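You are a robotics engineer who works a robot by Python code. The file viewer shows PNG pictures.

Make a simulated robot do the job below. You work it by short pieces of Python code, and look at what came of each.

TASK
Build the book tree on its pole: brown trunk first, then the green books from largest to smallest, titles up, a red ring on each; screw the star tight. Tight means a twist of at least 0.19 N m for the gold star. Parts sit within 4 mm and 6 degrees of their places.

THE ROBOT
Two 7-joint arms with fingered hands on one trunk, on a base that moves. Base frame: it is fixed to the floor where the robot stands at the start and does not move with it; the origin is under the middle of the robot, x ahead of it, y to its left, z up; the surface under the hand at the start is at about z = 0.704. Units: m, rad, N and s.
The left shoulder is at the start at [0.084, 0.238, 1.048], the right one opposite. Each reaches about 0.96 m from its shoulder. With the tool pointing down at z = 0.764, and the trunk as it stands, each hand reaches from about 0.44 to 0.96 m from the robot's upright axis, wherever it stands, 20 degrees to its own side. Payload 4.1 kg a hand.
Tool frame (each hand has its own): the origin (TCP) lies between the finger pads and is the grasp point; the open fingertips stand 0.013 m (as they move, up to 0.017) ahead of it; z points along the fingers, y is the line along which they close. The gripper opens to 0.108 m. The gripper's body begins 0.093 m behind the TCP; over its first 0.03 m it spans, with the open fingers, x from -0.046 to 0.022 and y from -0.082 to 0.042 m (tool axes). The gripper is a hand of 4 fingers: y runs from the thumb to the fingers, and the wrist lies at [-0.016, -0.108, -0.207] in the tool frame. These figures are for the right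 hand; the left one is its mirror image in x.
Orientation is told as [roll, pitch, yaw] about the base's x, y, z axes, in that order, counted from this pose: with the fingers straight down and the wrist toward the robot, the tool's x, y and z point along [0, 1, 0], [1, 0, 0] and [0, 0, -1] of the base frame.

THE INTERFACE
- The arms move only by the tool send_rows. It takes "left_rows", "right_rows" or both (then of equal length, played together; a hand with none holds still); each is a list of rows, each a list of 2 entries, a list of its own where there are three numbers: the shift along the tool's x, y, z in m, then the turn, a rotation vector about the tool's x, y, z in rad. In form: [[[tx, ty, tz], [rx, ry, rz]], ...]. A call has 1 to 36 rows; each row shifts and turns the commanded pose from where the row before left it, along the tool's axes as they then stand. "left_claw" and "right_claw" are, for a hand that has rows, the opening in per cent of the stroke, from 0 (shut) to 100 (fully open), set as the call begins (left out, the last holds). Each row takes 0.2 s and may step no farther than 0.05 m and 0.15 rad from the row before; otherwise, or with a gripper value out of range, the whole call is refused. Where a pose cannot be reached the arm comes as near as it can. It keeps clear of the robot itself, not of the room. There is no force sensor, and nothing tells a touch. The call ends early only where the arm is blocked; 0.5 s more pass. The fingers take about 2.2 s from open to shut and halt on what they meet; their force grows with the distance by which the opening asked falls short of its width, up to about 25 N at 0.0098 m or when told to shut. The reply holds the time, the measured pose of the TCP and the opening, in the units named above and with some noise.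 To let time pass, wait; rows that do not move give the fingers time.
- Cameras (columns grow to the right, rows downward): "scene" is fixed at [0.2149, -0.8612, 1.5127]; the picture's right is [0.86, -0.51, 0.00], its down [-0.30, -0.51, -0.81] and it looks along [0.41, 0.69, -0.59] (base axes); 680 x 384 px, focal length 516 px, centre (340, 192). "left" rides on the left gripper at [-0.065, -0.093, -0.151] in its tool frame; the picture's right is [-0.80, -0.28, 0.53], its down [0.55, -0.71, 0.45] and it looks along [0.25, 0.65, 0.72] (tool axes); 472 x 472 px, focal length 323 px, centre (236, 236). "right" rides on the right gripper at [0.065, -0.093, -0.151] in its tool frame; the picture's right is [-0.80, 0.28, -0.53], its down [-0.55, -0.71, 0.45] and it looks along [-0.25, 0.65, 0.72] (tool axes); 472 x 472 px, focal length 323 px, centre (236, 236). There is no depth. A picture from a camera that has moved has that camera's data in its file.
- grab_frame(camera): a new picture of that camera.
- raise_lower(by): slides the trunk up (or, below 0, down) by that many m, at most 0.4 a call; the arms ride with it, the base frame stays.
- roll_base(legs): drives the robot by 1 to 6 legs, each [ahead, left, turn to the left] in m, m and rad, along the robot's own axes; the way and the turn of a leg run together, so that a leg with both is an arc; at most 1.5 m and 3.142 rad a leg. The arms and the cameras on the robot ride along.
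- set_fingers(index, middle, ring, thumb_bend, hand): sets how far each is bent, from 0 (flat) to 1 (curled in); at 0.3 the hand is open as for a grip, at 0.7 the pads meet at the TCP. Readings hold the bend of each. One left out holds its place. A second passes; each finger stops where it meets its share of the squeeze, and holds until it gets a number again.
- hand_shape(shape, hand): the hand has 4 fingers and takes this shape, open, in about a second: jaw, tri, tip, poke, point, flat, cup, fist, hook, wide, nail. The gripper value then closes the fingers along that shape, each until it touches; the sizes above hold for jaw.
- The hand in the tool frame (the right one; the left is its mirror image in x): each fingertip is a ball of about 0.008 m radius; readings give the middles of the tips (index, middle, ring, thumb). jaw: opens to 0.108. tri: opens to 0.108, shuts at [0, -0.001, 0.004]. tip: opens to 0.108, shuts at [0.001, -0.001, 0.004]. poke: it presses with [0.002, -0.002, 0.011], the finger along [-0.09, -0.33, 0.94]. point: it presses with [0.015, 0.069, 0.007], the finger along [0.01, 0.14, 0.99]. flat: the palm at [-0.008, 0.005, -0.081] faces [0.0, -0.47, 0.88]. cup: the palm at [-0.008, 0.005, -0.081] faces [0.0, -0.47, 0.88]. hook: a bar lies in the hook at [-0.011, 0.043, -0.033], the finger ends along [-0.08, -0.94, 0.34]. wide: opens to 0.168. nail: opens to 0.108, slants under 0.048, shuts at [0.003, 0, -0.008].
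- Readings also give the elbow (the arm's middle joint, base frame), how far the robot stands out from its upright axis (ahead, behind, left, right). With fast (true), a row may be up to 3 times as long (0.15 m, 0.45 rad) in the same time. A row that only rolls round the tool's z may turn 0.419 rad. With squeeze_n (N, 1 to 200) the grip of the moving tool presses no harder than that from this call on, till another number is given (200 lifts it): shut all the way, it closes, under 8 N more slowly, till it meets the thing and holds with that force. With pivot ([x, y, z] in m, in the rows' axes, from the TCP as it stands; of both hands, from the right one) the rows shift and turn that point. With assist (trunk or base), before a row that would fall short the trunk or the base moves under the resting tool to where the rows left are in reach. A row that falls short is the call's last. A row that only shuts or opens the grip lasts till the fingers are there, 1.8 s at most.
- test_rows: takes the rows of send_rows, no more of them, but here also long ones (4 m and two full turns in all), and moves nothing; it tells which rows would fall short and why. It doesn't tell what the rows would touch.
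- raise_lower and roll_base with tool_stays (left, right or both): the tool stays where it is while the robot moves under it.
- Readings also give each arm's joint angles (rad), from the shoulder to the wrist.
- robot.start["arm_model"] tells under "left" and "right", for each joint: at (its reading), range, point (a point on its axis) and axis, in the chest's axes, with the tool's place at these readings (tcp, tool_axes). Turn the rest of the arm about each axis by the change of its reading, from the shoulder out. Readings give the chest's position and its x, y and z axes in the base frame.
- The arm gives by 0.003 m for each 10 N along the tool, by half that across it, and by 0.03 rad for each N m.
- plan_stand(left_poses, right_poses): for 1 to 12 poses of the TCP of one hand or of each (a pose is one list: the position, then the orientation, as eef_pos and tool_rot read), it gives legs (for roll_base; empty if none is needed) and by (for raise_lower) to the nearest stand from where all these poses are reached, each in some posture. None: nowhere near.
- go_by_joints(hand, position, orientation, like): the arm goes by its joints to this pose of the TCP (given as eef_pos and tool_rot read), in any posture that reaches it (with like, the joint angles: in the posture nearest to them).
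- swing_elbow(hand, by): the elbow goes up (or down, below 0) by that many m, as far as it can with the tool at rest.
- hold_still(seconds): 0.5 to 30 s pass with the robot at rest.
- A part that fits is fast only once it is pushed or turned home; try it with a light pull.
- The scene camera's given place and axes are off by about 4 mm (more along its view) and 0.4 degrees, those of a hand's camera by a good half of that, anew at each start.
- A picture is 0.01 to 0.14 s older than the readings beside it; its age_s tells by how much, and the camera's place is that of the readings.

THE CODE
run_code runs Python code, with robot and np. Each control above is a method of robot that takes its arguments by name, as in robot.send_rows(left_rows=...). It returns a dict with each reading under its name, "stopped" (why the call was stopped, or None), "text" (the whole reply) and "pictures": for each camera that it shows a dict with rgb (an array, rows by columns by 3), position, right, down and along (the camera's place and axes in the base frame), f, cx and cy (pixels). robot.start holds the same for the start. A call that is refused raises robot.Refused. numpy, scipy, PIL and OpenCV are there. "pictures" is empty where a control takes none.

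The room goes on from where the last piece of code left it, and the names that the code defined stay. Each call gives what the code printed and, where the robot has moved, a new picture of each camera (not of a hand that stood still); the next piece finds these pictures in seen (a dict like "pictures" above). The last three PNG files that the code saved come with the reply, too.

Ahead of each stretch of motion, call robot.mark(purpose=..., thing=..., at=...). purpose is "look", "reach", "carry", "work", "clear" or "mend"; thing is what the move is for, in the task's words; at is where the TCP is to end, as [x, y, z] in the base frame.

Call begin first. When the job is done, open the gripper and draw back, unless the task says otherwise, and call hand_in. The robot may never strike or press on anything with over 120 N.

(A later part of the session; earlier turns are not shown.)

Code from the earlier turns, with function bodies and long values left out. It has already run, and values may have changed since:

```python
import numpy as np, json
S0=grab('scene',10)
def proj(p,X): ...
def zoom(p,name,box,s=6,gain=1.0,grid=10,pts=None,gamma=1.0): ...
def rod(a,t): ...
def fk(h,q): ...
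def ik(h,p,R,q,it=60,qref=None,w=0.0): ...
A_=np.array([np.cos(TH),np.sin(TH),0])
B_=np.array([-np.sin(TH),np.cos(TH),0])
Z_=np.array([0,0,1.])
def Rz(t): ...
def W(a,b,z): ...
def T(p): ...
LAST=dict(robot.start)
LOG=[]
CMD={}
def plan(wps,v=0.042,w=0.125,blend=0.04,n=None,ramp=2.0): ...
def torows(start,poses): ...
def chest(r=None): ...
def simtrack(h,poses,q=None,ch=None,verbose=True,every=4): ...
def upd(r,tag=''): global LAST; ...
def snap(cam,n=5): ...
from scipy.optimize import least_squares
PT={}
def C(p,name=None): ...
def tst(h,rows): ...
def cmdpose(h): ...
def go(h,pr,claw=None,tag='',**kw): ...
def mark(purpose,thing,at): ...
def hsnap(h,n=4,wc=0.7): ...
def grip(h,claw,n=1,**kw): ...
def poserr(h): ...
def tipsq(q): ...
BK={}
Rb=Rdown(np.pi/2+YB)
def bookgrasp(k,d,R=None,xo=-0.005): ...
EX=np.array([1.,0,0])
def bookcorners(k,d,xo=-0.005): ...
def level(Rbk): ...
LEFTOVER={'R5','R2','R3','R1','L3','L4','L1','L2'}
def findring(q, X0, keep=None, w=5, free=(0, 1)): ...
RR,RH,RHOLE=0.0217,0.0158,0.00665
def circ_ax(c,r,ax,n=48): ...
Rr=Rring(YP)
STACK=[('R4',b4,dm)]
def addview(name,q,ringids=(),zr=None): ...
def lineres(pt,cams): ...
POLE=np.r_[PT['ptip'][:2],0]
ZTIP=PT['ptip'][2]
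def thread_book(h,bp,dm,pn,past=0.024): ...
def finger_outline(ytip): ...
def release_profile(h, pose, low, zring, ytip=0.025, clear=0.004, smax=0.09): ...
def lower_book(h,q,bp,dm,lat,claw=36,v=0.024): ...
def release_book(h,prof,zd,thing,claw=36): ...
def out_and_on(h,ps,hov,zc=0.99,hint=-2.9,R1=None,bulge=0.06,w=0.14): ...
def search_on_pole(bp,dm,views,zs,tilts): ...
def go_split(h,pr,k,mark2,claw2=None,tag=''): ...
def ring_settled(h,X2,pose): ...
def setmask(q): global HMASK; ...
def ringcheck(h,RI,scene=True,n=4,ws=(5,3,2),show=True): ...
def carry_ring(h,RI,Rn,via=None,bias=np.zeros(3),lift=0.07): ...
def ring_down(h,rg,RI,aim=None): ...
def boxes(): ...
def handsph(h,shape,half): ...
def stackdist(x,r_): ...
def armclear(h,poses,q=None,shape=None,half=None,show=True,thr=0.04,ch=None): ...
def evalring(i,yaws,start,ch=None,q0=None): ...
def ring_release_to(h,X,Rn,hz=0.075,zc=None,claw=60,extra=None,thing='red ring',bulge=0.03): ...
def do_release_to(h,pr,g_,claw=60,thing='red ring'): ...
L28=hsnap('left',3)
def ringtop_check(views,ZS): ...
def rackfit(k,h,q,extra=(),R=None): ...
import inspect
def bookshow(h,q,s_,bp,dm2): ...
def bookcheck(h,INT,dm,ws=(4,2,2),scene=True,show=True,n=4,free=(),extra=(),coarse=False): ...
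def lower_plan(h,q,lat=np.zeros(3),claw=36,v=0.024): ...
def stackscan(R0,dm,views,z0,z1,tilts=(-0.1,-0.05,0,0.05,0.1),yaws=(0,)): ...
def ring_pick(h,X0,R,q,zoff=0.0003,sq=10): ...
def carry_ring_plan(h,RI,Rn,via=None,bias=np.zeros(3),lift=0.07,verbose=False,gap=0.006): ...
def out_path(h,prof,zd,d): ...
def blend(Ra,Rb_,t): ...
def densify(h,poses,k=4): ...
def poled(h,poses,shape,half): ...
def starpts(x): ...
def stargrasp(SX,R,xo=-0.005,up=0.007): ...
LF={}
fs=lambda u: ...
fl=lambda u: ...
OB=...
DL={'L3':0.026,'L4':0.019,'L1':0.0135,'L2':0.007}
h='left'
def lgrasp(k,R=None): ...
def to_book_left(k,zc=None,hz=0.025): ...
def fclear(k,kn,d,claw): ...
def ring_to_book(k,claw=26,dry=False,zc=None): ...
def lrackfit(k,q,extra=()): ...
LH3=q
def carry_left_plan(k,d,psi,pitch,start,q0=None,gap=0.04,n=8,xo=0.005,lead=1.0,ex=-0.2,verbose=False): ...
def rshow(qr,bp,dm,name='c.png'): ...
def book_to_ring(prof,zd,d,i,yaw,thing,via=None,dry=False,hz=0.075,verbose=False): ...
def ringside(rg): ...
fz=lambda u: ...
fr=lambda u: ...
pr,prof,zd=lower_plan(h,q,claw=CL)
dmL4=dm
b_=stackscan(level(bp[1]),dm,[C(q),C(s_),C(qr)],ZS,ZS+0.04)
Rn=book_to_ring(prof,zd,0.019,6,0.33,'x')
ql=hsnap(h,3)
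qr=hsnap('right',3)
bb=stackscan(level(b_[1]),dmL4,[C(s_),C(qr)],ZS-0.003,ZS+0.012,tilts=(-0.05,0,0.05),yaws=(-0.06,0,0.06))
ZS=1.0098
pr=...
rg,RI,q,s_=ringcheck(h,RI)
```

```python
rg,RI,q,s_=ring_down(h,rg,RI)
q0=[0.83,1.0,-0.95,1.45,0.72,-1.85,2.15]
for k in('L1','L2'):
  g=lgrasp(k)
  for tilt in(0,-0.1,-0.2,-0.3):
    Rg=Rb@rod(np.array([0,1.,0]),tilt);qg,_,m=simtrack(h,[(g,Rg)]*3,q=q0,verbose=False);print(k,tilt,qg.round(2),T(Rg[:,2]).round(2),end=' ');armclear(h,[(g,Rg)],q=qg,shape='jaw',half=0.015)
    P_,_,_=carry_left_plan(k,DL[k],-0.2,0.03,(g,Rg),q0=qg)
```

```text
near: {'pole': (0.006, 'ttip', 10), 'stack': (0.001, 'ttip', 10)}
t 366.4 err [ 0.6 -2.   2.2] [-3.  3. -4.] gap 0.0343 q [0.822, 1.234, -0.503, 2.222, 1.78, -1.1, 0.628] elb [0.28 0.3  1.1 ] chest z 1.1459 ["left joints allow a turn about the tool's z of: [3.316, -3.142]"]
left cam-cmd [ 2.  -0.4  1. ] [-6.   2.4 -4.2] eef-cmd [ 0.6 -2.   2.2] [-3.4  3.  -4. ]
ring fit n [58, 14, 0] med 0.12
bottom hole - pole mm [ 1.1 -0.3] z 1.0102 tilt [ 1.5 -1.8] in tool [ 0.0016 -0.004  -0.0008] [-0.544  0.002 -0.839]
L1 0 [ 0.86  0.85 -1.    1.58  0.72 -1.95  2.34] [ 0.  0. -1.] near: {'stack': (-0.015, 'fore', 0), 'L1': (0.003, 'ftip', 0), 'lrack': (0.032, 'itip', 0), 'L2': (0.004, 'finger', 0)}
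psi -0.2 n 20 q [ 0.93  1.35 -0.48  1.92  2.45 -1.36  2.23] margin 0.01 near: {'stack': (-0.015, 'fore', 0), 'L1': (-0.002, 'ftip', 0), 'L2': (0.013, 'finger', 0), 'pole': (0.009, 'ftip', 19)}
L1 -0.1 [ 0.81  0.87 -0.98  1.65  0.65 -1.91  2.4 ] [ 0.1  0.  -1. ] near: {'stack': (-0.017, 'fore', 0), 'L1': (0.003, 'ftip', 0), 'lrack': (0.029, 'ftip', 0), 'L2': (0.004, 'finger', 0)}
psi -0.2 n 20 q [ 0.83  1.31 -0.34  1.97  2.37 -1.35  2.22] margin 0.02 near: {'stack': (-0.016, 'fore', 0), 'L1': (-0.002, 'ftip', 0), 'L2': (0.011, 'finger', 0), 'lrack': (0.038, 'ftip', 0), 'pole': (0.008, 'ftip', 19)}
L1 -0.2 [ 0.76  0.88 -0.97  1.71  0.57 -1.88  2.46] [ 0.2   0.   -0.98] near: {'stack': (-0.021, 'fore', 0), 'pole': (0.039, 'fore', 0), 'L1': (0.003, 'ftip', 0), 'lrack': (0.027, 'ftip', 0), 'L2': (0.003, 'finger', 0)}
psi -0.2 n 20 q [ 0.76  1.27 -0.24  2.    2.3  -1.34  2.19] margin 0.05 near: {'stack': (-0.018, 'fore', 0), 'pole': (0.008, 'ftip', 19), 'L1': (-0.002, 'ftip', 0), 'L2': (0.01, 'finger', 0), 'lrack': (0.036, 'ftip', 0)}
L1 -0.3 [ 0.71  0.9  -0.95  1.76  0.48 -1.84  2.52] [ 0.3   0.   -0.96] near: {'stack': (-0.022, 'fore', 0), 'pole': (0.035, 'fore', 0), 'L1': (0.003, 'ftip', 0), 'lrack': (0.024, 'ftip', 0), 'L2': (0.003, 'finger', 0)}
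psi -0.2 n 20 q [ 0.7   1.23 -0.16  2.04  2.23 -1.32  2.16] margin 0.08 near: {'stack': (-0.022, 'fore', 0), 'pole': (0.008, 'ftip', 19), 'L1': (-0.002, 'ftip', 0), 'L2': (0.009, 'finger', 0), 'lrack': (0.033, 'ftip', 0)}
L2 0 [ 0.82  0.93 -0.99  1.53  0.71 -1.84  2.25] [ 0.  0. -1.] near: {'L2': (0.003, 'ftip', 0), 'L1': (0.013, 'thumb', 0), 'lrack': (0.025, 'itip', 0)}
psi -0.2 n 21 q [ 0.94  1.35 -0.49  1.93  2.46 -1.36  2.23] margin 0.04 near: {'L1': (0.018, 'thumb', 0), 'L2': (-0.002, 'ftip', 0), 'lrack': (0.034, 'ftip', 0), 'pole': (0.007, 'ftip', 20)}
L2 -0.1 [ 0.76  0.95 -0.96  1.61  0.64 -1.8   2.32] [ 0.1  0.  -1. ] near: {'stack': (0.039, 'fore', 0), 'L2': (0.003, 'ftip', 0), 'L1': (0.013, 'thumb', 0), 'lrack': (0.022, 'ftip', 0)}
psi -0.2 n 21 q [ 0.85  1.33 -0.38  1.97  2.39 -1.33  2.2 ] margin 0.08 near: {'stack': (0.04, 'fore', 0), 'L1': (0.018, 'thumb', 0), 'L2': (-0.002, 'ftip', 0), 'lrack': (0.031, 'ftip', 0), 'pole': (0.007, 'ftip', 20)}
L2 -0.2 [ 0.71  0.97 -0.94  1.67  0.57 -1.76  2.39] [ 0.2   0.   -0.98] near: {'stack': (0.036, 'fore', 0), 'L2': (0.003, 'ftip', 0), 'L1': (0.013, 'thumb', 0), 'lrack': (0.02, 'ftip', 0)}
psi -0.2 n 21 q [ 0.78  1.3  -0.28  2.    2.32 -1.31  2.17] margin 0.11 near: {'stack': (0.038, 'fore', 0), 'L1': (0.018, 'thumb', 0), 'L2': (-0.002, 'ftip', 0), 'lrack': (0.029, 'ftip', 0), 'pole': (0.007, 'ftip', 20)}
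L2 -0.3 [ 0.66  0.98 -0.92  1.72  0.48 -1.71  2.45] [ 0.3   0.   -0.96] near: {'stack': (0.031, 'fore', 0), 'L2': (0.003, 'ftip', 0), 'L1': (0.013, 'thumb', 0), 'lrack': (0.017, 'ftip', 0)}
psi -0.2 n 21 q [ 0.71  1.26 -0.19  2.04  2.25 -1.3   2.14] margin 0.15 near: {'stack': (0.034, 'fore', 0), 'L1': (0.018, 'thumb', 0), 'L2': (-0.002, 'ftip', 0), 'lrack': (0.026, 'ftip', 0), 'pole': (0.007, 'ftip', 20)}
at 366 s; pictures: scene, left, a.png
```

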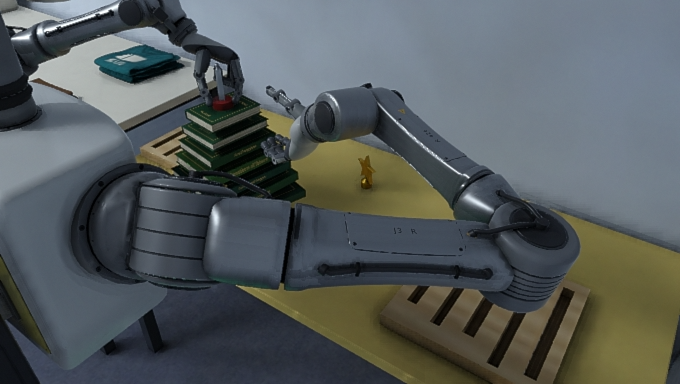

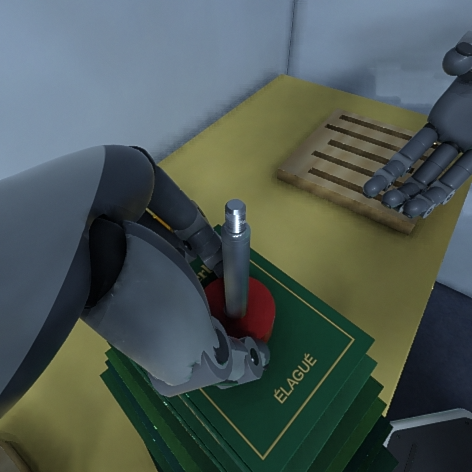

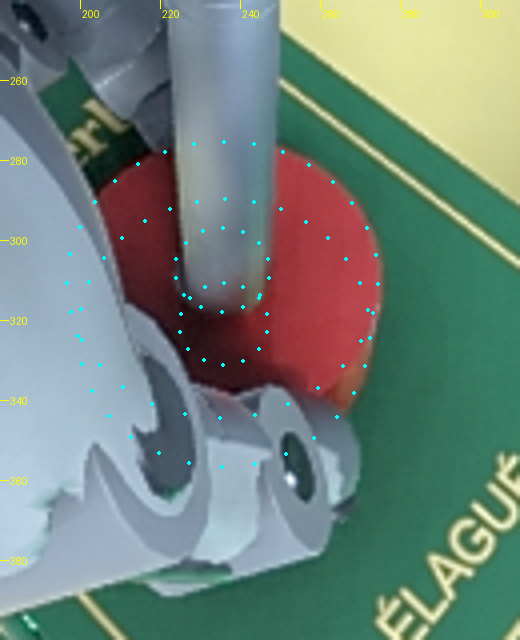

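```python
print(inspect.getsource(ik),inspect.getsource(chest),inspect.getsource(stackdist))
c,Rc=chest();g=lgrasp('L1')
def armpts(h,q,ch=None):
    c,Rc=ch or chest();_,_,Ps,As=fk(h,q);Pw=c+Ps@Rc.T;Aw=As@Rc.T;fa=Pw[4]+((Pw[5]-Pw[4])@Aw[4])*Aw[4];return Pw,fa
qg,_,m=simtrack(h,[(g,Rb)]*3,q=q0,verbose=False);Pw,fa=armpts(h,qg);print([T(x).round(3) for x in Pw],T(fa).round(3))
for db in(0,0.08,0.15,0.22,0.3):
  for da in(0,-0.05):
    ch=(c+db*B_+da*A_,Rc)
    for qs in([0.83,1.0,-0.95,1.45,0.72,-1.85,2.15],[1.3,1.2,-1.5,1.5,1.2,-1.6,2.3]):
        qg,_,m=simtrack(h,[(g,Rb)]*3,q=qs,ch=ch,verbose=False);Pw,fa=armpts(h,qg,ch)
        b_,_=armclear(h,[(g,Rb)],q=qg,shape='jaw',half=0.015,ch=ch,show=False,thr=0.1);print(db,da,qg.round(2),'elb',T(Pw[3]).round(2),'fa',T(fa).round(2),b_.get('stack'),b_.get('pole'))
```

```text
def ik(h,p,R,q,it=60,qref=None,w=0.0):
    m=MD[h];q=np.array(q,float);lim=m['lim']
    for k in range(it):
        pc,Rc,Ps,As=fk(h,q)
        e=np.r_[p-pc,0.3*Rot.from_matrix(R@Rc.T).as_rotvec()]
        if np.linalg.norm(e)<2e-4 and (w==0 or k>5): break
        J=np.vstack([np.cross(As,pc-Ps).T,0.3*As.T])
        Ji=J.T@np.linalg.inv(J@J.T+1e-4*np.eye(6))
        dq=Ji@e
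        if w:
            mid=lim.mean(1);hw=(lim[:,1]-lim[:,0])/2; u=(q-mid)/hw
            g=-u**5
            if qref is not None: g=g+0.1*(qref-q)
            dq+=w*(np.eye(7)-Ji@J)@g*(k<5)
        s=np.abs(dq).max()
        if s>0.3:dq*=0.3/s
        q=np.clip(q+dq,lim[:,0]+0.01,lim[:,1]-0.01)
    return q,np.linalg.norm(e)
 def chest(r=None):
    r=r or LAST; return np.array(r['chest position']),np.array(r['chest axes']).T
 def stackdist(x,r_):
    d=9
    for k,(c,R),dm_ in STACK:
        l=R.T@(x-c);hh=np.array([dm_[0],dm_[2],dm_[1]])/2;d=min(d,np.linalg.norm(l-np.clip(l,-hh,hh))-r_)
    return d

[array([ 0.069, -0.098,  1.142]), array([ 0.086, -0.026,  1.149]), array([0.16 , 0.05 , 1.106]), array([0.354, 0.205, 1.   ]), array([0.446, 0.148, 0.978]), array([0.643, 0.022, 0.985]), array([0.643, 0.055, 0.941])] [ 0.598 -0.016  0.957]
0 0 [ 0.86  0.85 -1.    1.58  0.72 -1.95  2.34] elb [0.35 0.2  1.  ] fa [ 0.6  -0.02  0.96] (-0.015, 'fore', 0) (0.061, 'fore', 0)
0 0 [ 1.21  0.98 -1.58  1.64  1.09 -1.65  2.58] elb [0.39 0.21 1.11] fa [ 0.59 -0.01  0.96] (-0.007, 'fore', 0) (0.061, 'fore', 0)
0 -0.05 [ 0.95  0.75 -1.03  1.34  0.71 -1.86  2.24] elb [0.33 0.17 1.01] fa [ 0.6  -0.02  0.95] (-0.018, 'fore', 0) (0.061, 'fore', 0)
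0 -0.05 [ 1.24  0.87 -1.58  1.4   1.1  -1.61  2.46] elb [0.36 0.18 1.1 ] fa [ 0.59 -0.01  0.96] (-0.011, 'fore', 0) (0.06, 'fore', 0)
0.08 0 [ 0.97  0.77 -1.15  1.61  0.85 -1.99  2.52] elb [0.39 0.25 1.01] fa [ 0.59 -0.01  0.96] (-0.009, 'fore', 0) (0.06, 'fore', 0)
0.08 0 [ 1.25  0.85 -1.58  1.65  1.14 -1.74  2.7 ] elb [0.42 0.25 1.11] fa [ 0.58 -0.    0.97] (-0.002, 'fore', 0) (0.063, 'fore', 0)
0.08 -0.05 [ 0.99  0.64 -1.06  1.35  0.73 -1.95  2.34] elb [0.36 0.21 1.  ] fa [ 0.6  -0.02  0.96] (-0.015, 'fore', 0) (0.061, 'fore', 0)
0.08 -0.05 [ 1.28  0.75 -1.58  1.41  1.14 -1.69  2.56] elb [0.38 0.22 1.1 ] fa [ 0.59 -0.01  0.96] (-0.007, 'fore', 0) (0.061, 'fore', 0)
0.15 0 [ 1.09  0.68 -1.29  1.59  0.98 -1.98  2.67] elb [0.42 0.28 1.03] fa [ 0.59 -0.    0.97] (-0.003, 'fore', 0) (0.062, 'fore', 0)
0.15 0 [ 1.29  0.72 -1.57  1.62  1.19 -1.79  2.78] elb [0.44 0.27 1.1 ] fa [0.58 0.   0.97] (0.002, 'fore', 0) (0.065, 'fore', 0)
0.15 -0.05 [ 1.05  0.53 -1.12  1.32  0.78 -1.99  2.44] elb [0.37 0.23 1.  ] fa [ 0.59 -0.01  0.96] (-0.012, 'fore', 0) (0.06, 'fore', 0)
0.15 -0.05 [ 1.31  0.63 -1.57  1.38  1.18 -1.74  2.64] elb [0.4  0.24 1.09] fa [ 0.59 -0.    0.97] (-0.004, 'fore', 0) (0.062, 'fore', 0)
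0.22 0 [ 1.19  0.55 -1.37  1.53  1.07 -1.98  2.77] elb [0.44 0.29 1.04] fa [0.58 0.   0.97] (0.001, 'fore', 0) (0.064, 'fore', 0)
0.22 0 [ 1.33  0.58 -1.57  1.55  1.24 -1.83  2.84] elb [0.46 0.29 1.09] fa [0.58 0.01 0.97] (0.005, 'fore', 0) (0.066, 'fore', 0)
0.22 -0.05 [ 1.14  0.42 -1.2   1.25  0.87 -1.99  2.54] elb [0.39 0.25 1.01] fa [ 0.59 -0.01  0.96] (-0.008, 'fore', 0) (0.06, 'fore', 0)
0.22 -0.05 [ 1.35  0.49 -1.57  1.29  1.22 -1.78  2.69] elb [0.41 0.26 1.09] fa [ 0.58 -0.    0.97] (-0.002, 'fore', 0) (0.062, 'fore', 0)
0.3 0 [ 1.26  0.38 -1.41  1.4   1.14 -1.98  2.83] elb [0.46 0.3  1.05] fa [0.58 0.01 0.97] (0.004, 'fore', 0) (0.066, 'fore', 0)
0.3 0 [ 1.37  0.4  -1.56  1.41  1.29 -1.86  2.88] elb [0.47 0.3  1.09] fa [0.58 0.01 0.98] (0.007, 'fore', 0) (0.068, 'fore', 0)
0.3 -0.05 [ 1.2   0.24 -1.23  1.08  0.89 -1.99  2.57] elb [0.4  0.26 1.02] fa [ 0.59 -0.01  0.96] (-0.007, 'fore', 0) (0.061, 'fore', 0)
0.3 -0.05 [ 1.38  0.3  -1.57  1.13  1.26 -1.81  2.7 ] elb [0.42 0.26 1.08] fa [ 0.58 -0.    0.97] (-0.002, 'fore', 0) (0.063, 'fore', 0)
at 366 s; pictures: none, as the robot has not moved
```

```python
def fclear2(k,kn,d,claw,ph,bias=0):
    O=finger_outline(0.0078+claw/100*0.0535)[0];Ob=O[:,0]*np.cos(ph)-O[:,1]*np.sin(ph)+bias;Oz=O[:,0]*np.sin(ph)+O[:,1]*np.cos(ph)
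    y0=BK[kn]['c'][1]-BK[kn]['th']/2-BK[k]['c'][1];z0=(BK[k]['top']-d)-BK[kn]['top']
    return np.hypot(np.maximum(y0-Ob,0),np.maximum(z0-Oz,0)).min()
for ph in(0.15,0.2,0.25,0.3):
  for xo in(0.005,0.015):
    Rg=Rb@rod(EX,ph);g=bookgrasp('L1',0.010,R=Rg,xo=xo)
    qg,_,m=simtrack(h,[(g,Rg)]*3,q=q0,verbose=False);Pw,fa=armpts(h,qg)
    b_,_=armclear(h,[(g,Rg)],q=qg,shape='jaw',half=0.015,show=False,thr=0.1)
    print(ph,xo,T(Rg[:,2]).round(2),qg.round(2),'fa',T(fa).round(2),b_.get('stack'),'L2 %.4f'%fclear2('L1','L2',0.010,27,ph))
```

```text
0.15 0.005 [ 0.   -0.15 -0.99] [ 0.83  0.89 -0.92  1.6   0.82 -1.87  2.3 ] fa [0.6  0.01 0.98] (0.012, 'fore', 0) L2 0.0056
0.15 0.015 [ 0.   -0.15 -0.99] [ 0.85  0.87 -0.92  1.56  0.82 -1.86  2.28] fa [0.61 0.01 0.98] (0.013, 'fore', 0) L2 0.0056
0.2 0.005 [ 0.   -0.2  -0.98] [ 0.82  0.9  -0.89  1.6   0.86 -1.85  2.29] fa [0.6  0.02 0.98] (0.022, 'fore', 0) L2 0.0042
0.2 0.015 [ 0.   -0.2  -0.98] [ 0.84  0.88 -0.9   1.56  0.85 -1.84  2.27] fa [0.61 0.02 0.98] (0.023, 'fore', 0) L2 0.0042
0.25 0.005 [ 0.   -0.25 -0.97] [ 0.81  0.91 -0.86  1.6   0.89 -1.82  2.27] fa [0.6  0.03 0.99] (0.033, 'fore', 0) L2 0.0025
0.25 0.015 [ 0.   -0.25 -0.97] [ 0.83  0.89 -0.87  1.56  0.89 -1.81  2.25] fa [0.61 0.03 0.99] (0.034, 'fore', 0) L2 0.0025
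0.3 0.005 [ 0.   -0.3  -0.96] [ 0.79  0.92 -0.83  1.6   0.92 -1.8   2.25] fa [0.6  0.04 0.99] (0.044, 'fore', 0) L2 0.0009
0.3 0.015 [ 0.   -0.3  -0.96] [ 0.81  0.9  -0.84  1.55  0.92 -1.79  2.23] fa [0.61 0.04 0.99] (0.044, 'fore', 0) L2 0.0009
at 366 s; pictures: none, as the robot has not moved
```

```python
def armoverlay(q_j,cam):
    Pw,fa=armpts('left',q_j);u=(Pw[5]-fa)/np.linalg.norm(Pw[5]-fa)
    sph=[(Pw[4]+t*(fa-Pw[4]),0.055-0.01*t) for t in np.linspace(0,1,4)]+[(Pw[5],0.055)]
    pts=[]
    for x,r_ in sph:
        n=x-np.array(cam['position']);n/=np.linalg.norm(n);pts.append(circ_ax(x,r_,n,36))
    return proj(cam,np.vstack(pts))
s_=snap('scene',2)
zoom(s_,'b.png',(0,0,260,140),4.5,1.5,gamma=0.8,grid=20,pts=armoverlay(np.array(LAST['left_joint angles']),C(s_)))
qj=[e[1]['left_joint angles'] for e in LOG if e[0]=='to ring'][-1]
zoom(qr,'c.png',(0,200,260,440),4.5,1.5,gamma=0.8,grid=20,pts=armoverlay(np.array(qj),C(qr)))
```

```text
at 366 s; pictures: b.png, c.png
```

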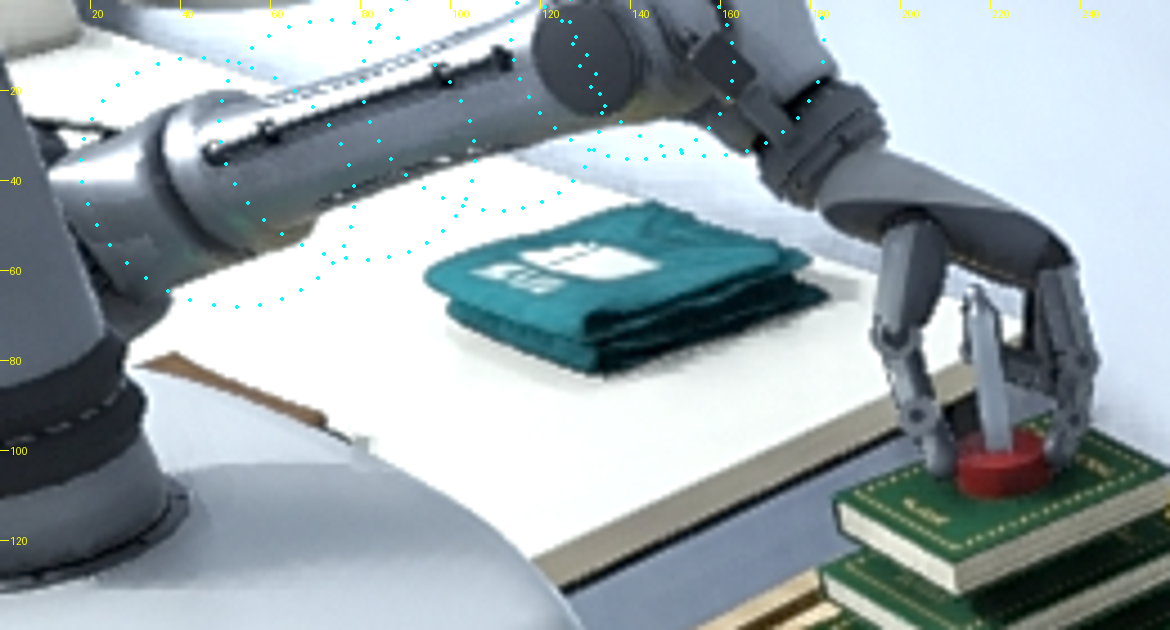

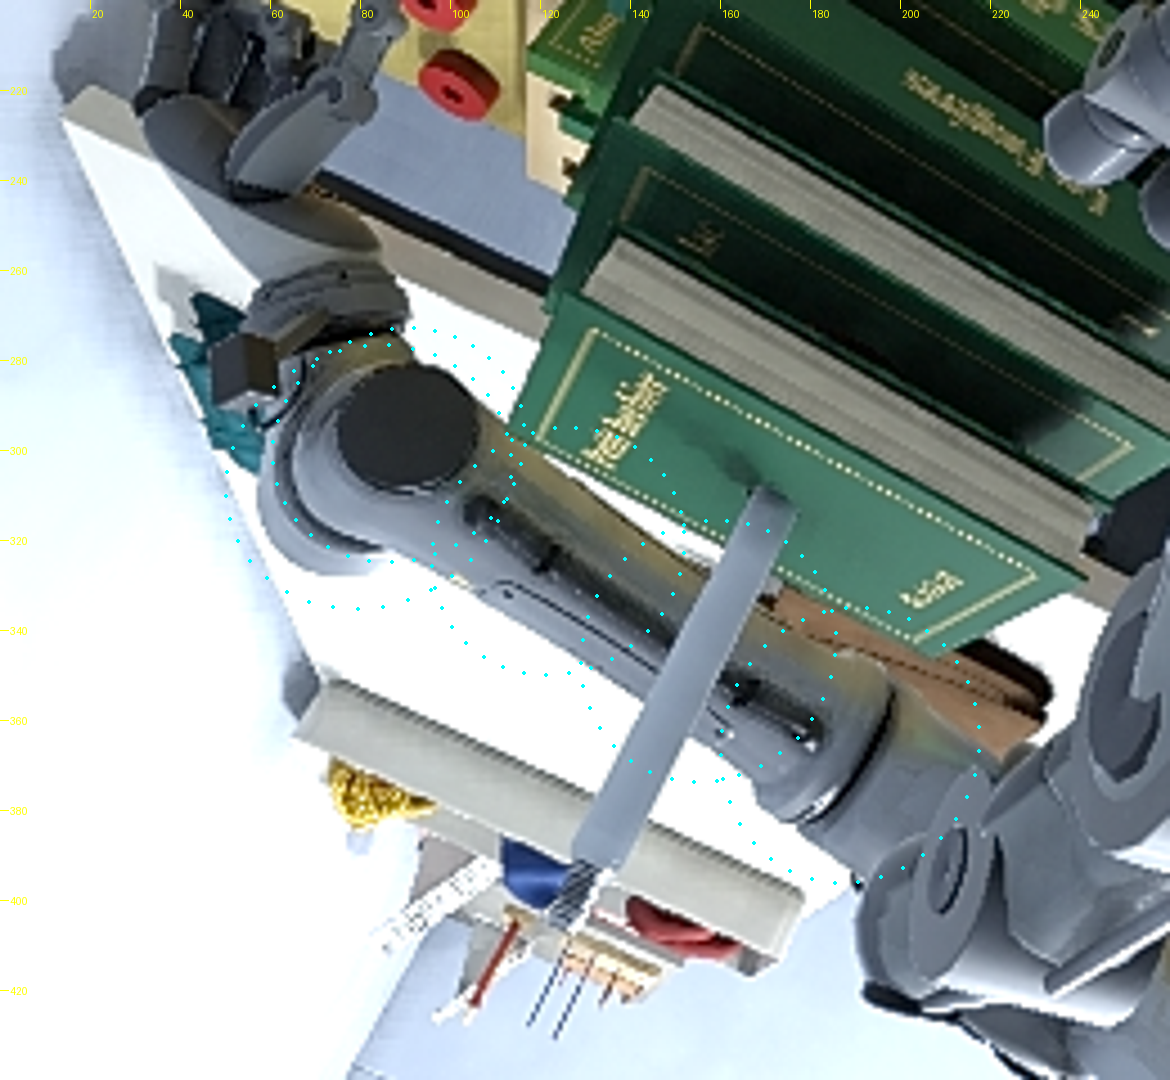

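```python
def ring_to_book(k,claw=26,dry=False,zc=None,ph=0.0,back=0.085,bias=-0.0008,side=0.0):
    Rg=Rb@rod(EX,ph)
    p0,R=CMD[h];p1=p0-back*R[:,2];g=lgrasp(k,Rg)+bias*B_;hov=g+(DL[k]+0.025)*Z_
    ps1=plan([(p0,R),(p1,R)],v=0.03,ramp=1.5)
    mid=hov+0.3*(p1-hov)*[1,1,0]+side*B_;mid[2]=zc or max(p1[2]-0.05,hov[2]+0.08)
    ps2=plan([(p1,R),(mid,blend(R,Rg,0.6)),(hov+0.05*Z_+0.3*side*B_,blend(R,Rg,0.93)),(hov,Rg)],v=0.038,w=0.135,blend=0.03,ramp=2.5)
    q1,_,m1=simtrack(h,ps1,verbose=False);armclear(h,ps1,shape='tip',half=0.033)
    q2,_,m2=simtrack(h,ps2,q=q1,verbose=dry,every=2);armclear(h,[(p1,R)]+ps2[:6],q=q1,shape='jaw',half=0.054);armclear(h,ps2+[(g,Rg)],q=q1,shape='jaw',half=0.015)
    tx=tst(h,torows(CMD[h],ps1+ps2+[(g,Rg)]))['text'].split('\n')[0];print(len(ps1),len(ps2),q2.round(2),'m %.2f'%m2,tx);assert tx.startswith('every')
    if dry:return g,Rg,q2
    mark('clear','red ring',p1);grip(h,60);go(h,(ps1,torows(CMD[h],ps1)),tag='back')
    mark('reach','green book',g);upd(robot.hand_shape(shape='jaw',hand=h));c=cmdpose(h);print('cmd drift',((c[0]-CMD[h][0])*1000).round(1))
    if np.linalg.norm(c[0]-CMD[h][0])>0.002:CMD[h]=c
    go(h,(ps2,torows(CMD[h],ps2)),claw=claw,tag='to book');return g,Rg,q2
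def carry_left_plan(k,d,psi,pitch,start,q0=None,gap=0.04,n=8,xo=0.005,ph=0.0,ex=-0.2,verbose=False,side=0.0):
    b=BK[k];g_,R0b=start
    Rend=Rz(psi)@Rb@rod(EX,np.pi/2+pitch);zd=Rend[:,2]*[1,1,0];zd/=np.linalg.norm(zd)
    zmid=ZTIP+b['th']/2
    end=POLE+(zmid+0.032)*Z_-(b['W']-d+gap)*zd-xo*Rend[:,0]
    fin=POLE+(zmid+0.016)*Z_-(b['W']/2-d)*zd-xo*Rend[:,0]
    z1=0.733+0.02+b['W']-d+0.008
    top=np.array([g_[0],g_[1],z1]);wps=[]
    for t in np.arange(1,n+1)/n:
        p=top+(end-top)*t**1.3*[1,1,0]+(end-top)*t*Z_+0.02*np.sin(np.pi*t)*Z_+side*np.sin(np.pi*t)*B_
        wps.append((p,Rz(psi*t+ex*np.sin(np.pi*t**0.7))@Rb@rod(EX,ph+(np.pi/2+pitch-ph)*t)))
    wps+=[(fin+0.012*Z_-0.025*zd,Rend),(fin,Rend)]
    poses=plan([start,(top,R0b)]+wps,v=0.038,w=0.13,blend=0.015,ramp=3.5)
    qe,w_,m_=simtrack('left',poses,q=q0,verbose=verbose,every=3);print('psi',psi,'n',len(poses),'q',qe.round(2),'margin %.2f'%m_,end=' ');armclear('left',poses,q=q0,shape='jaw',half=0.01)
    cs=(bookcorners(k,d,xo)-[xo,0,0])@rod(EX,-ph).T+[xo,0,0];X=np.array([[T(p+R@c_) for c_ in cs] for p,R in poses])
    if verbose:
        for i in range(0,len(X),2):print(i,X[i].min(0).round(3),X[i].max(0).round(3))
    INT=(np.array([xo,0,0])+rod(EX,-pitch)@np.array([0,0,b['W']/2-d]),rod(EX,-pitch))
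    return poses,INT,qe
DL['L1']=0.0108
g,Rg,q2=ring_to_book('L1',ph=0.15,dry=True,side=0.02)
P_,_,_=carry_left_plan('L1',DL['L1'],-0.2,0.14,(g,Rg),q0=q2,ph=0.15,verbose=True)
```

```text
near: {'pole': (0.02, 'curl', 0), 'stack': (0.011, 'itip', 0)}
0 tcp [ 0.55 -0.06  1.1 ] [ 0.95  1.27 -0.45  2.04  1.93 -1.24  0.57] e0.000 elb [0.29 0.3  1.14] wr [0.54 0.1  1.27] pole 0.24
2 tcp [ 0.56 -0.03  1.09] [ 0.95  1.34 -0.49  2.08  1.81 -1.21  0.77] e0.000 elb [0.27 0.31 1.15] wr [0.53 0.11 1.27] pole 0.24
4 tcp [0.58 0.   1.08] [ 0.96  1.39 -0.56  2.1   1.67 -1.23  1.01] e0.000 elb [0.26 0.32 1.17] wr [0.52 0.12 1.27] pole 0.24
6 tcp [0.59 0.03 1.07] [ 0.99  1.42 -0.63  2.11  1.54 -1.29  1.24] e0.000 elb [0.25 0.32 1.17] wr [0.52 0.12 1.27] pole 0.23
8 tcp [0.61 0.06 1.06] [ 1.03  1.42 -0.71  2.09  1.43 -1.4   1.46] e0.000 elb [0.26 0.32 1.18] wr [0.53 0.12 1.27] pole 0.22
10 tcp [0.62 0.09 1.04] [ 1.08  1.39 -0.79  2.04  1.33 -1.52  1.66] e0.000 elb [0.27 0.31 1.18] wr [0.54 0.11 1.26] pole 0.21
12 tcp [0.64 0.11 0.99] [ 1.07  1.32 -0.92  2.    1.2  -1.61  1.9 ] e0.000 elb [0.29 0.3  1.16] wr [0.56 0.1  1.21] pole 0.17
14 tcp [0.65 0.12 0.92] [ 1.06  1.22 -1.03  1.91  1.11 -1.69  2.12] e0.000 elb [0.32 0.28 1.13] wr [0.59 0.08 1.15] pole 0.14
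16 tcp [0.66 0.13 0.85] [ 1.04  1.1  -1.14  1.75  1.06 -1.75  2.32] e0.000 elb [0.34 0.25 1.1 ] wr [0.63 0.07 1.08] pole 0.14
18 tcp [0.66 0.13 0.82] [ 1.04  1.03 -1.19  1.68  1.06 -1.77  2.43] e0.000 elb [0.36 0.24 1.08] wr [0.64 0.05 1.04] pole 0.13
near: {}
near: {'pole': (0.037, 'ttip', 0), 'stack': (0.015, 'fore', 19), 'L1': (0.001, 'itip', 19), 'L2': (0.004, 'finger', 19), 'lrack': (0.032, 'ftip', 19)}
4 19 [ 1.04  1.03 -1.19  1.68  1.06 -1.77  2.43] m 0.24 every row is in reach
0 tcp [0.66 0.13 0.79] [ 1.02  1.01 -1.22  1.65  1.03 -1.72  2.43] e0.000 elb [0.36 0.23 1.07] wr [0.64 0.05 1.01] pole 0.13
3 tcp [0.65 0.12 0.86] [ 1.08  1.13 -1.15  1.75  1.2  -1.7   2.3 ] e0.000 elb [0.34 0.26 1.12] wr [0.63 0.08 1.09] pole 0.15
6 tcp [0.63 0.1  0.95] [ 1.13  1.27 -1.    1.74  1.58 -1.62  2.03] e0.000 elb [0.31 0.28 1.16] wr [0.63 0.14 1.18] pole 0.21
9 tcp [0.6  0.08 1.03] [ 1.17  1.34 -0.88  1.64  2.   -1.64  1.91] e0.000 elb [0.29 0.3  1.19] wr [0.62 0.2  1.23] pole 0.28
12 tcp [0.57 0.04 1.1 ] [ 1.12  1.41 -0.77  1.61  2.39 -1.6   1.92] e0.000 elb [0.27 0.31 1.19] wr [0.6  0.23 1.24] pole 0.33
15 tcp [ 0.54 -0.01  1.15] [ 1.    1.46 -0.66  1.74  2.68 -1.41  1.97] e0.000 elb [0.24 0.32 1.19] wr [0.56 0.21 1.22] pole 0.32
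18 tcp [ 0.53 -0.06  1.13] [ 0.99  1.42 -0.64  1.89  2.62 -1.27  2.06] e0.000 elb [0.25 0.32 1.17] wr [0.55 0.16 1.21] pole 0.27
psi -0.2 n 19 q [ 0.99  1.42 -0.64  1.89  2.62 -1.27  2.06] margin 0.19 near: {'stack': (0.018, 'fore', 0), 'L1': (-0.004, 'itip', 0), 'L2': (0.012, 'finger', 0), 'pole': (0.01, 'ftip', 18)}
0 [0.598 0.121 0.72 ] [0.709 0.139 0.801]
2 [0.596 0.117 0.769] [0.708 0.139 0.85 ]
4 [0.584 0.087 0.819] [0.7   0.141 0.902]
6 [0.564 0.054 0.879] [0.685 0.132 0.959]
8 [0.542 0.022 0.943] [0.667 0.117 1.014]
10 [ 0.519 -0.008  1.005] [0.646 0.096 1.063]
12 [ 0.496 -0.034  1.065] [0.624 0.072 1.107]
14 [ 0.474 -0.057  1.124] [0.6   0.045 1.147]
16 [ 0.459 -0.115  1.134] [ 0.583 -0.015  1.151]
18 [ 0.454 -0.141  1.123] [ 0.578 -0.041  1.14 ]
at 366 s; pictures: scene
```

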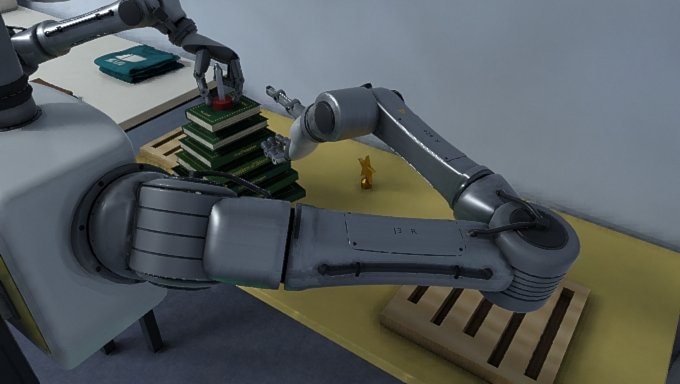

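```python
g,Rg,q2=ring_to_book('L1',claw=28,ph=0.15,side=0.02);ZS+=RH
q=hsnap(h,3);s_=snap('scene',3);ringtop_check([C(s_)],ZS);print(ZS)
bp,dm=lrackfit('L1',q,[C(S0),C(L28)])
print([T(x).round(4) for x in tipsq(q)]);armclear(h,[(g,Rg)],shape='jaw',half=0.015)
```

```text
near: {'pole': (0.02, 'curl', 0), 'stack': (0.011, 'itip', 0)}
near: {}
near: {'pole': (0.037, 'ttip', 0), 'stack': (0.015, 'fore', 19), 'L1': (0.001, 'itip', 19), 'L2': (0.004, 'finger', 19), 'lrack': (0.032, 'ftip', 19)}
4 19 [ 1.04  1.03 -1.19  1.68  1.06 -1.77  2.43] m 0.24 every row is in reach
t 368.8 err [ 0.3 -0.3  0.3] [-3.  3. -4.] gap 0.0671 q [0.819, 1.236, -0.503, 2.224, 1.78, -1.1, 0.627] elb [0.28 0.3  1.1 ] chest z 1.1459 ["left joints allow a turn about the tool's z of: [3.316, -3.142]"]
t 369.9 err [1.3 1.7 0.3] [-4. -1. -5.] gap 0.0672 q [0.946, 1.255, -0.433, 2.04, 1.951, -1.248, 0.534] elb [0.29 0.3  1.13] chest z 1.1459 ["left joints allow a turn about the tool's z of: [1.92, -3.142]"]
cmd drift [-0.   0.4  0.6]
t 375.2 err [ 0.9 -1.  -0.7] [-1.  5. -7.] gap 0.0311 q [0.958, 0.991, -1.075, 1.672, 0.983, -1.829, 2.384] elb [0.35 0.23 1.06] chest z 1.1489 ["left joints allow a turn about the tool's z of: [1.92, -0.873]"]
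left cam-cmd [ 2.4  0.6 -1.3] [ 0.6  4.2 -5.3] eef-cmd [ 0.9 -1.  -0.7] [-1.1  4.9 -6.5]
1.0256
fit: n [86, 35, 97] med 0.22 dims [0.1111 0.0808 0.0167 0.0076 0.0074]
centre [0.6522 0.1337 0.7528] was [0.6535 0.1307 0.7513] top z 0.7932 rot [-3.6  1.4  1.3] hand [0.6596 0.1293 0.8159]
[array([0.6671, 0.1514, 0.8083]), array([0.6495, 0.1507, 0.8088]), array([0.6325, 0.1512, 0.8119]), array([0.6587, 0.1059, 0.8166])]
near: {'stack': (0.015, 'fore', 0), 'L1': (0.001, 'itip', 0), 'lrack': (0.032, 'ftip', 0), 'L2': (0.004, 'finger', 0)}
at 375 s; pictures: scene, left, c.png, a.png
```

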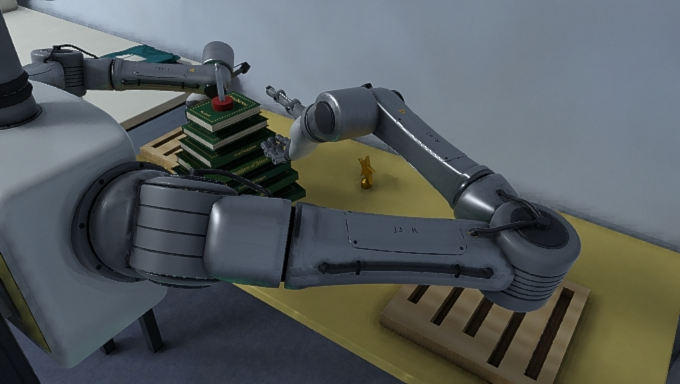

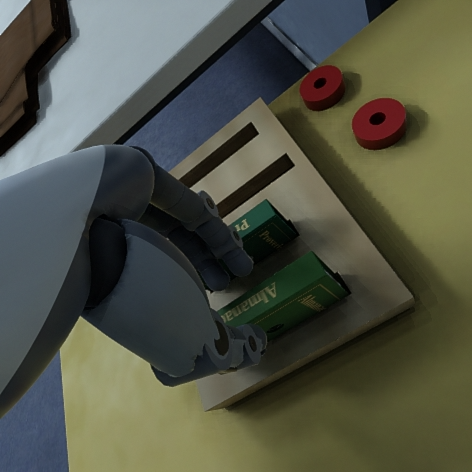

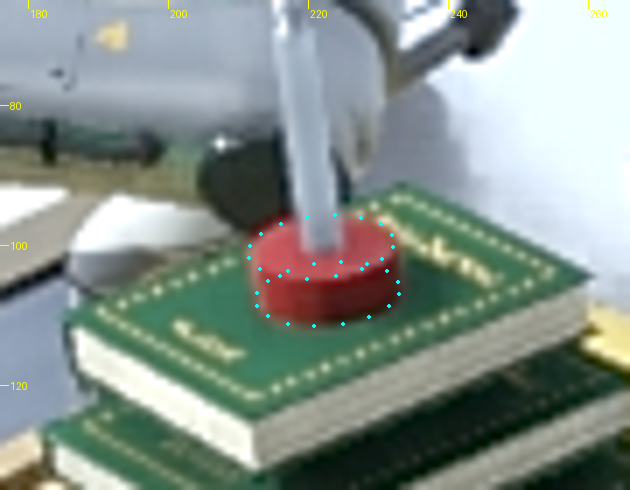

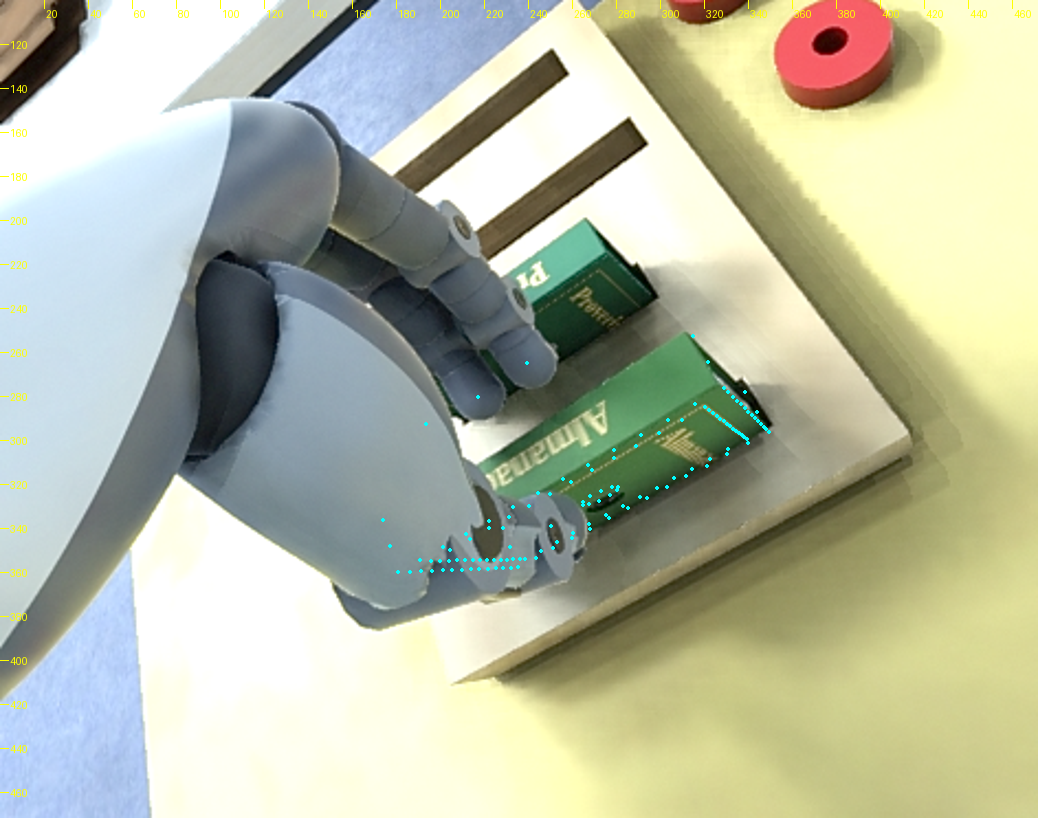

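```python
LH1=q;cq=C(q);fq=lambda u:np.array(u)/2.2+[0,100]
OB['L1']+=[(cq,(1,1,0),fq((689,332))),(cq,(1,-1,0),fq((716,372))),(cq,(0,-1,1),fq((606,501)))]
OB['L2']+=[(cq,(1,1,0),fq((586,219))),(cq,(1,-1,0),fq((611,250)))]
c3=C(LH3)
OB['L2']+=[(c3,(1,1,0),fq((835,611))),(c3,(1,-1,0),fq((874,675))),(c3,(-1,1,0),fq((559,747))),(c3,(-1,-1,0),fq((578,810)))]
for k in('L1','L2'):
    ob_k=OB[k]
    def f(x):
        return np.r_[np.concatenate([proj(c,W(x[0]+s[0]*x[3]/2,x[1]+s[1]*x[4]/2+s[0]*x[3]/2*x[6],x[2]-s[2]*x[5]/2))-u for c,s,u in ob_k]),(x[5]-0.737*x[3])/0.005,x[6]/0.01]
    so=least_squares(f,LF[k],x_scale=0.001);x=so.x;print(k,x.round(4),'res %.2f'%np.abs(so.fun).max(),so.fun.std().round(2));LF[k]=x
qr=hsnap('right',2);zoom(qr,'c.png',(0,180,260,440),4,1.5,gamma=0.8,grid=20,pts=armoverlay(np.array(LAST['left_joint angles']),C(qr)))
```

```text
L1 [0.6529 0.1318 0.7926 0.1116 0.0156 0.0826 0.0127] res 2.70 0.89
L2 [0.6527 0.1935 0.7784 0.0909 0.0163 0.0659 0.0071] res 1.64 0.54
right cam-cmd [-1.7 -1.9  0.1] [-1.6  1.9  0.6] eef-cmd [-1.8  0.  -1.2] [-3.6  0.3  0.7]
at 375 s; pictures: c.png
```

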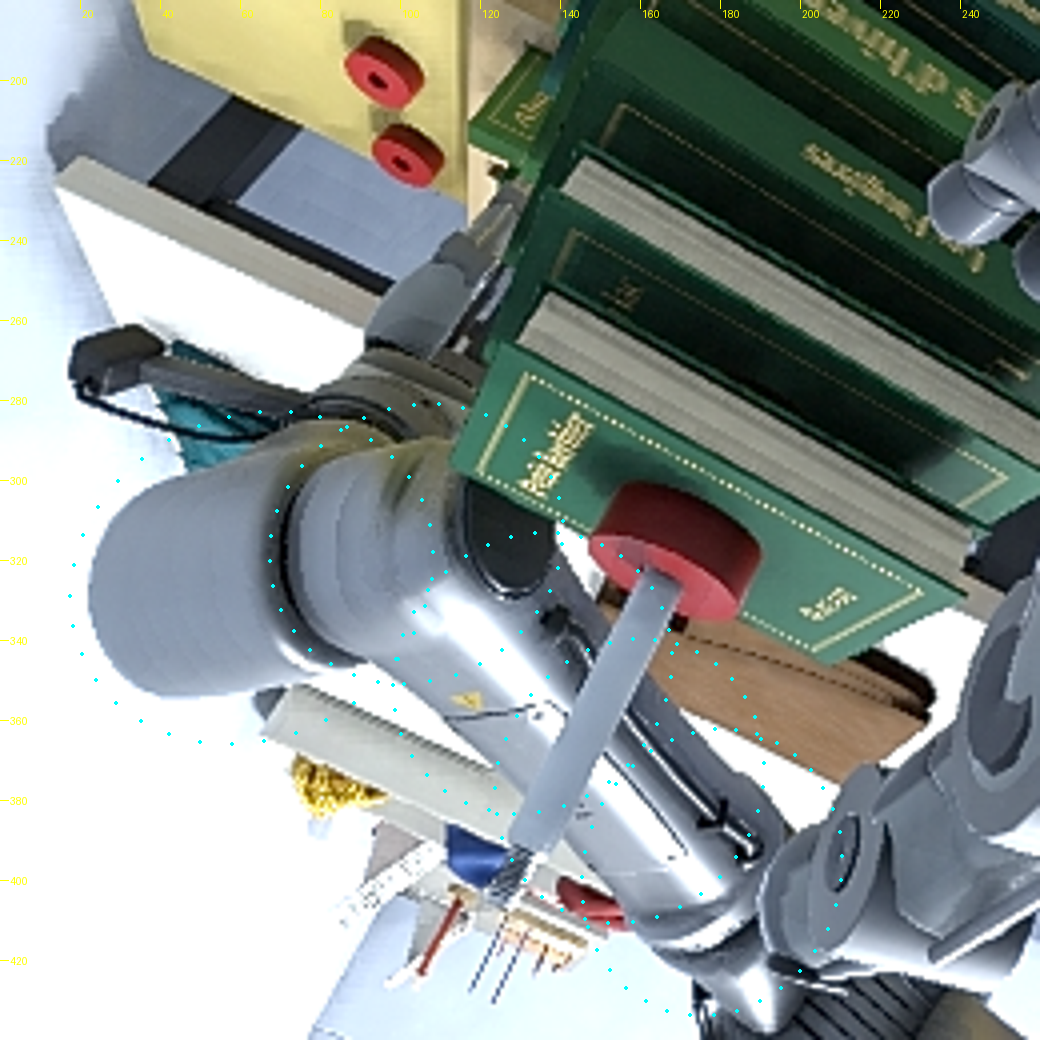

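```python
for k in('L1','L2'):
    x=LF[k];BK[k]=dict(c=np.array([x[0],x[1],x[2]]),L=x[3],th=0.0167,top=x[2],W=x[5])
BK['L1']['W']=0.0818
dm=(0.111,0.0818,0.0167,(0.0076,0.0074))
g=g+0.002*B_+0.001*Z_
ps=plan([CMD[h],(g,Rg)],v=0.013,ramp=1.3);r=go(h,(ps,torows(CMD[h],ps)),tag='book at')
assert poserr(h)<0.0035
q=hsnap(h,2);print([T(x).round(4) for x in tipsq(q)])
r=grip(h,0,squeeze_n=200);print(r[h+'_fingertips']);assert 0.008<r[h+'_finger_gap']<0.024
LEFTOVER.discard('L1')
P_,INT,_=carry_left_plan('L1',DL['L1'],-0.2,0.14,CMD[h],ph=0.15,side=0.015,xo=0.006,verbose=True)
pr=(P_,torows(CMD[h],P_));print(tst(h,pr[1])['text'].split('\n')[0])
```

```text
t 376.3 err [ 0.9 -0.3 -0.4] [-0.  3. -9.] gap 0.0311 q [0.918, 0.962, -1.094, 1.63, 0.937, -1.775, 2.379] elb [0.35 0.23 1.04] chest z 1.149 ["left joints allow a turn about the tool's z of: [1.92, -0.873]"]
left cam-cmd [ 1.7  0.3 -0.6] [-0.7  2.5 -9.5] eef-cmd [ 0.9 -0.3 -0.4] [-0.3  3.1 -9.2]
[array([0.667 , 0.1536, 0.7738]), array([0.6494, 0.153 , 0.7744]), array([0.6324, 0.1536, 0.7774]), array([0.6585, 0.1081, 0.7822])]
t 377.6 err [-0.3  0.  -0.2] [  1.   6. -10.] gap 0.0119 q [0.918, 0.963, -1.096, 1.63, 0.935, -1.775, 2.379] elb [0.35 0.23 1.04] chest z 1.149 ["left joints allow a turn about the tool's z of: [1.92, -0.873]"]
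[[-0.0096, 0.0142, 0.0046], [0.0096, 0.0129, 0.0034], [0.027, 0.0114, 0.0007], [0.0004, -0.0167, 0.0027]]
0 tcp [0.66 0.13 0.79] [ 0.93  0.97 -1.09  1.63  0.96 -1.78  2.38] e0.000 elb [0.35 0.23 1.05] wr [0.64 0.06 1.01] pole 0.13
3 tcp [0.65 0.13 0.86] [ 1.    1.1  -1.02  1.74  1.14 -1.76  2.26] e0.000 elb [0.34 0.26 1.1 ] wr [0.63 0.09 1.09] pole 0.15
6 tcp [0.63 0.12 0.95] [ 1.04  1.25 -0.87  1.72  1.53 -1.68  2.  ] e0.000 elb [0.31 0.29 1.14] wr [0.63 0.16 1.18] pole 0.22
9 tcp [0.6  0.09 1.03] [ 1.08  1.32 -0.76  1.62  1.96 -1.7   1.9 ] e0.000 elb [0.29 0.3  1.17] wr [0.62 0.21 1.23] pole 0.30
12 tcp [0.57 0.05 1.1 ] [ 1.04  1.38 -0.66  1.6   2.35 -1.65  1.94] e0.000 elb [0.27 0.31 1.18] wr [0.6  0.24 1.24] pole 0.34
15 tcp [ 0.54 -0.01  1.15] [ 0.92  1.43 -0.54  1.74  2.63 -1.44  2.02] e0.000 elb [0.25 0.32 1.17] wr [0.56 0.21 1.22] pole 0.33
18 tcp [ 0.53 -0.06  1.13] [ 0.91  1.38 -0.54  1.89  2.57 -1.3   2.11] e0.000 elb [0.26 0.32 1.16] wr [0.55 0.16 1.21] pole 0.27
psi -0.2 n 19 q [ 0.91  1.38 -0.54  1.89  2.57 -1.3   2.11] margin 0.19 near: {'stack': (0.018, 'fore', 0), 'L2': (0.011, 'finger', 0), 'pole': (0.01, 'ftip', 18)}
0 [0.597 0.123 0.72 ] [0.708 0.141 0.802]
2 [0.595 0.12  0.769] [0.707 0.142 0.852]
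4 [0.583 0.095 0.819] [0.699 0.149 0.903]
6 [0.563 0.067 0.879] [0.684 0.146 0.96 ]
8 [0.541 0.038 0.943] [0.666 0.133 1.015]
10 [0.518 0.006 1.005] [0.646 0.111 1.064]
12 [ 0.495 -0.025  1.065] [0.623 0.082 1.107]
14 [ 0.474 -0.056  1.125] [0.6   0.048 1.147]
16 [ 0.458 -0.116  1.134] [ 0.584 -0.014  1.151]
18 [ 0.453 -0.142  1.123] [ 0.579 -0.04   1.14 ]
every row is in reach
at 378 s; pictures: scene, left
```

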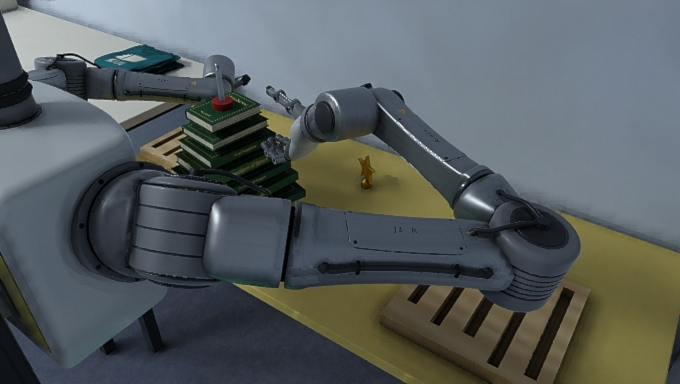

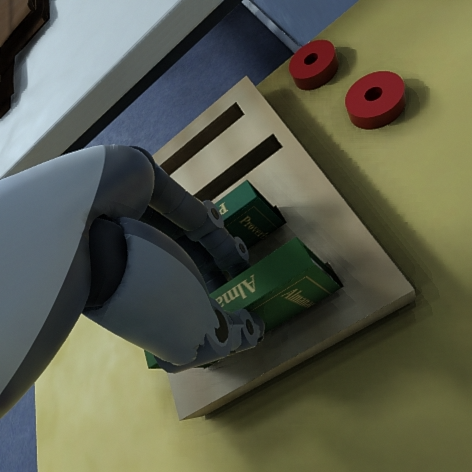

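```python
mark('carry','green book (8th largest)',pr[0][-1][0])
r=go(h,pr,tag='book over')
qr=hsnap('right',3)
bp,INT,dm,q,s_=bookcheck(h,INT,dm,ws=(3,2,2),free=(0,1,2,3,4),coarse=True,extra=[C(qr)]);rshow(qr,bp,dm)
```

```text
t 381.9 err [1.  1.6 0.4] [ 5.  5. -2.] gap 0.0091 q [0.815, 1.302, -0.374, 1.908, 2.482, -1.363, 2.199] elb [0.26 0.31 1.12] chest z 1.1464 ["left joints allow a turn about the tool's z of: [4.538, -1.047]"]
right cam-cmd [-1.8 -1.6  0.1] [-1.7  1.5  0.9] eef-cmd [-2.   0.4 -1.1] [-3.5  0.1  2.7]
left cam-cmd [ 1.7  0.8 -1.6] [ 3.   2.9 -4.5] eef-cmd [1.  1.6 0.4] [ 5.2  5.4 -1.9]
fit: n [157, 224, 114] med 0.27 dims [0.111  0.0818 0.0167 0.0076 0.0074]
fit: n [157, 221, 110] med 0.26 dims [0.111  0.0818 0.0167 0.0076 0.0074]
fit: n [156, 225, 112] med 0.27 dims [0.111  0.0818 0.0167 0.0076 0.0074]
fit: n [153, 227, 112] med 0.28 dims [0.111  0.0818 0.0167 0.0076 0.0074]
fit: n [152, 226, 111] med 0.27 dims [0.111  0.0818 0.0167 0.0076 0.0074]
fit: n [139, 226, 108] med 0.18 dims [0.1114 0.0831 0.0154 0.0075 0.0062]
bottom hole - pole (table axes) mm [-0.2 -0.6] z 1.1274 tilt deg [ 2.9 -0.4] in tool [0.0068 0.0004 0.0316] [-7.6  1.  -2.8]
at 382 s; pictures: scene, left, b.png, a.png, c.png
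```

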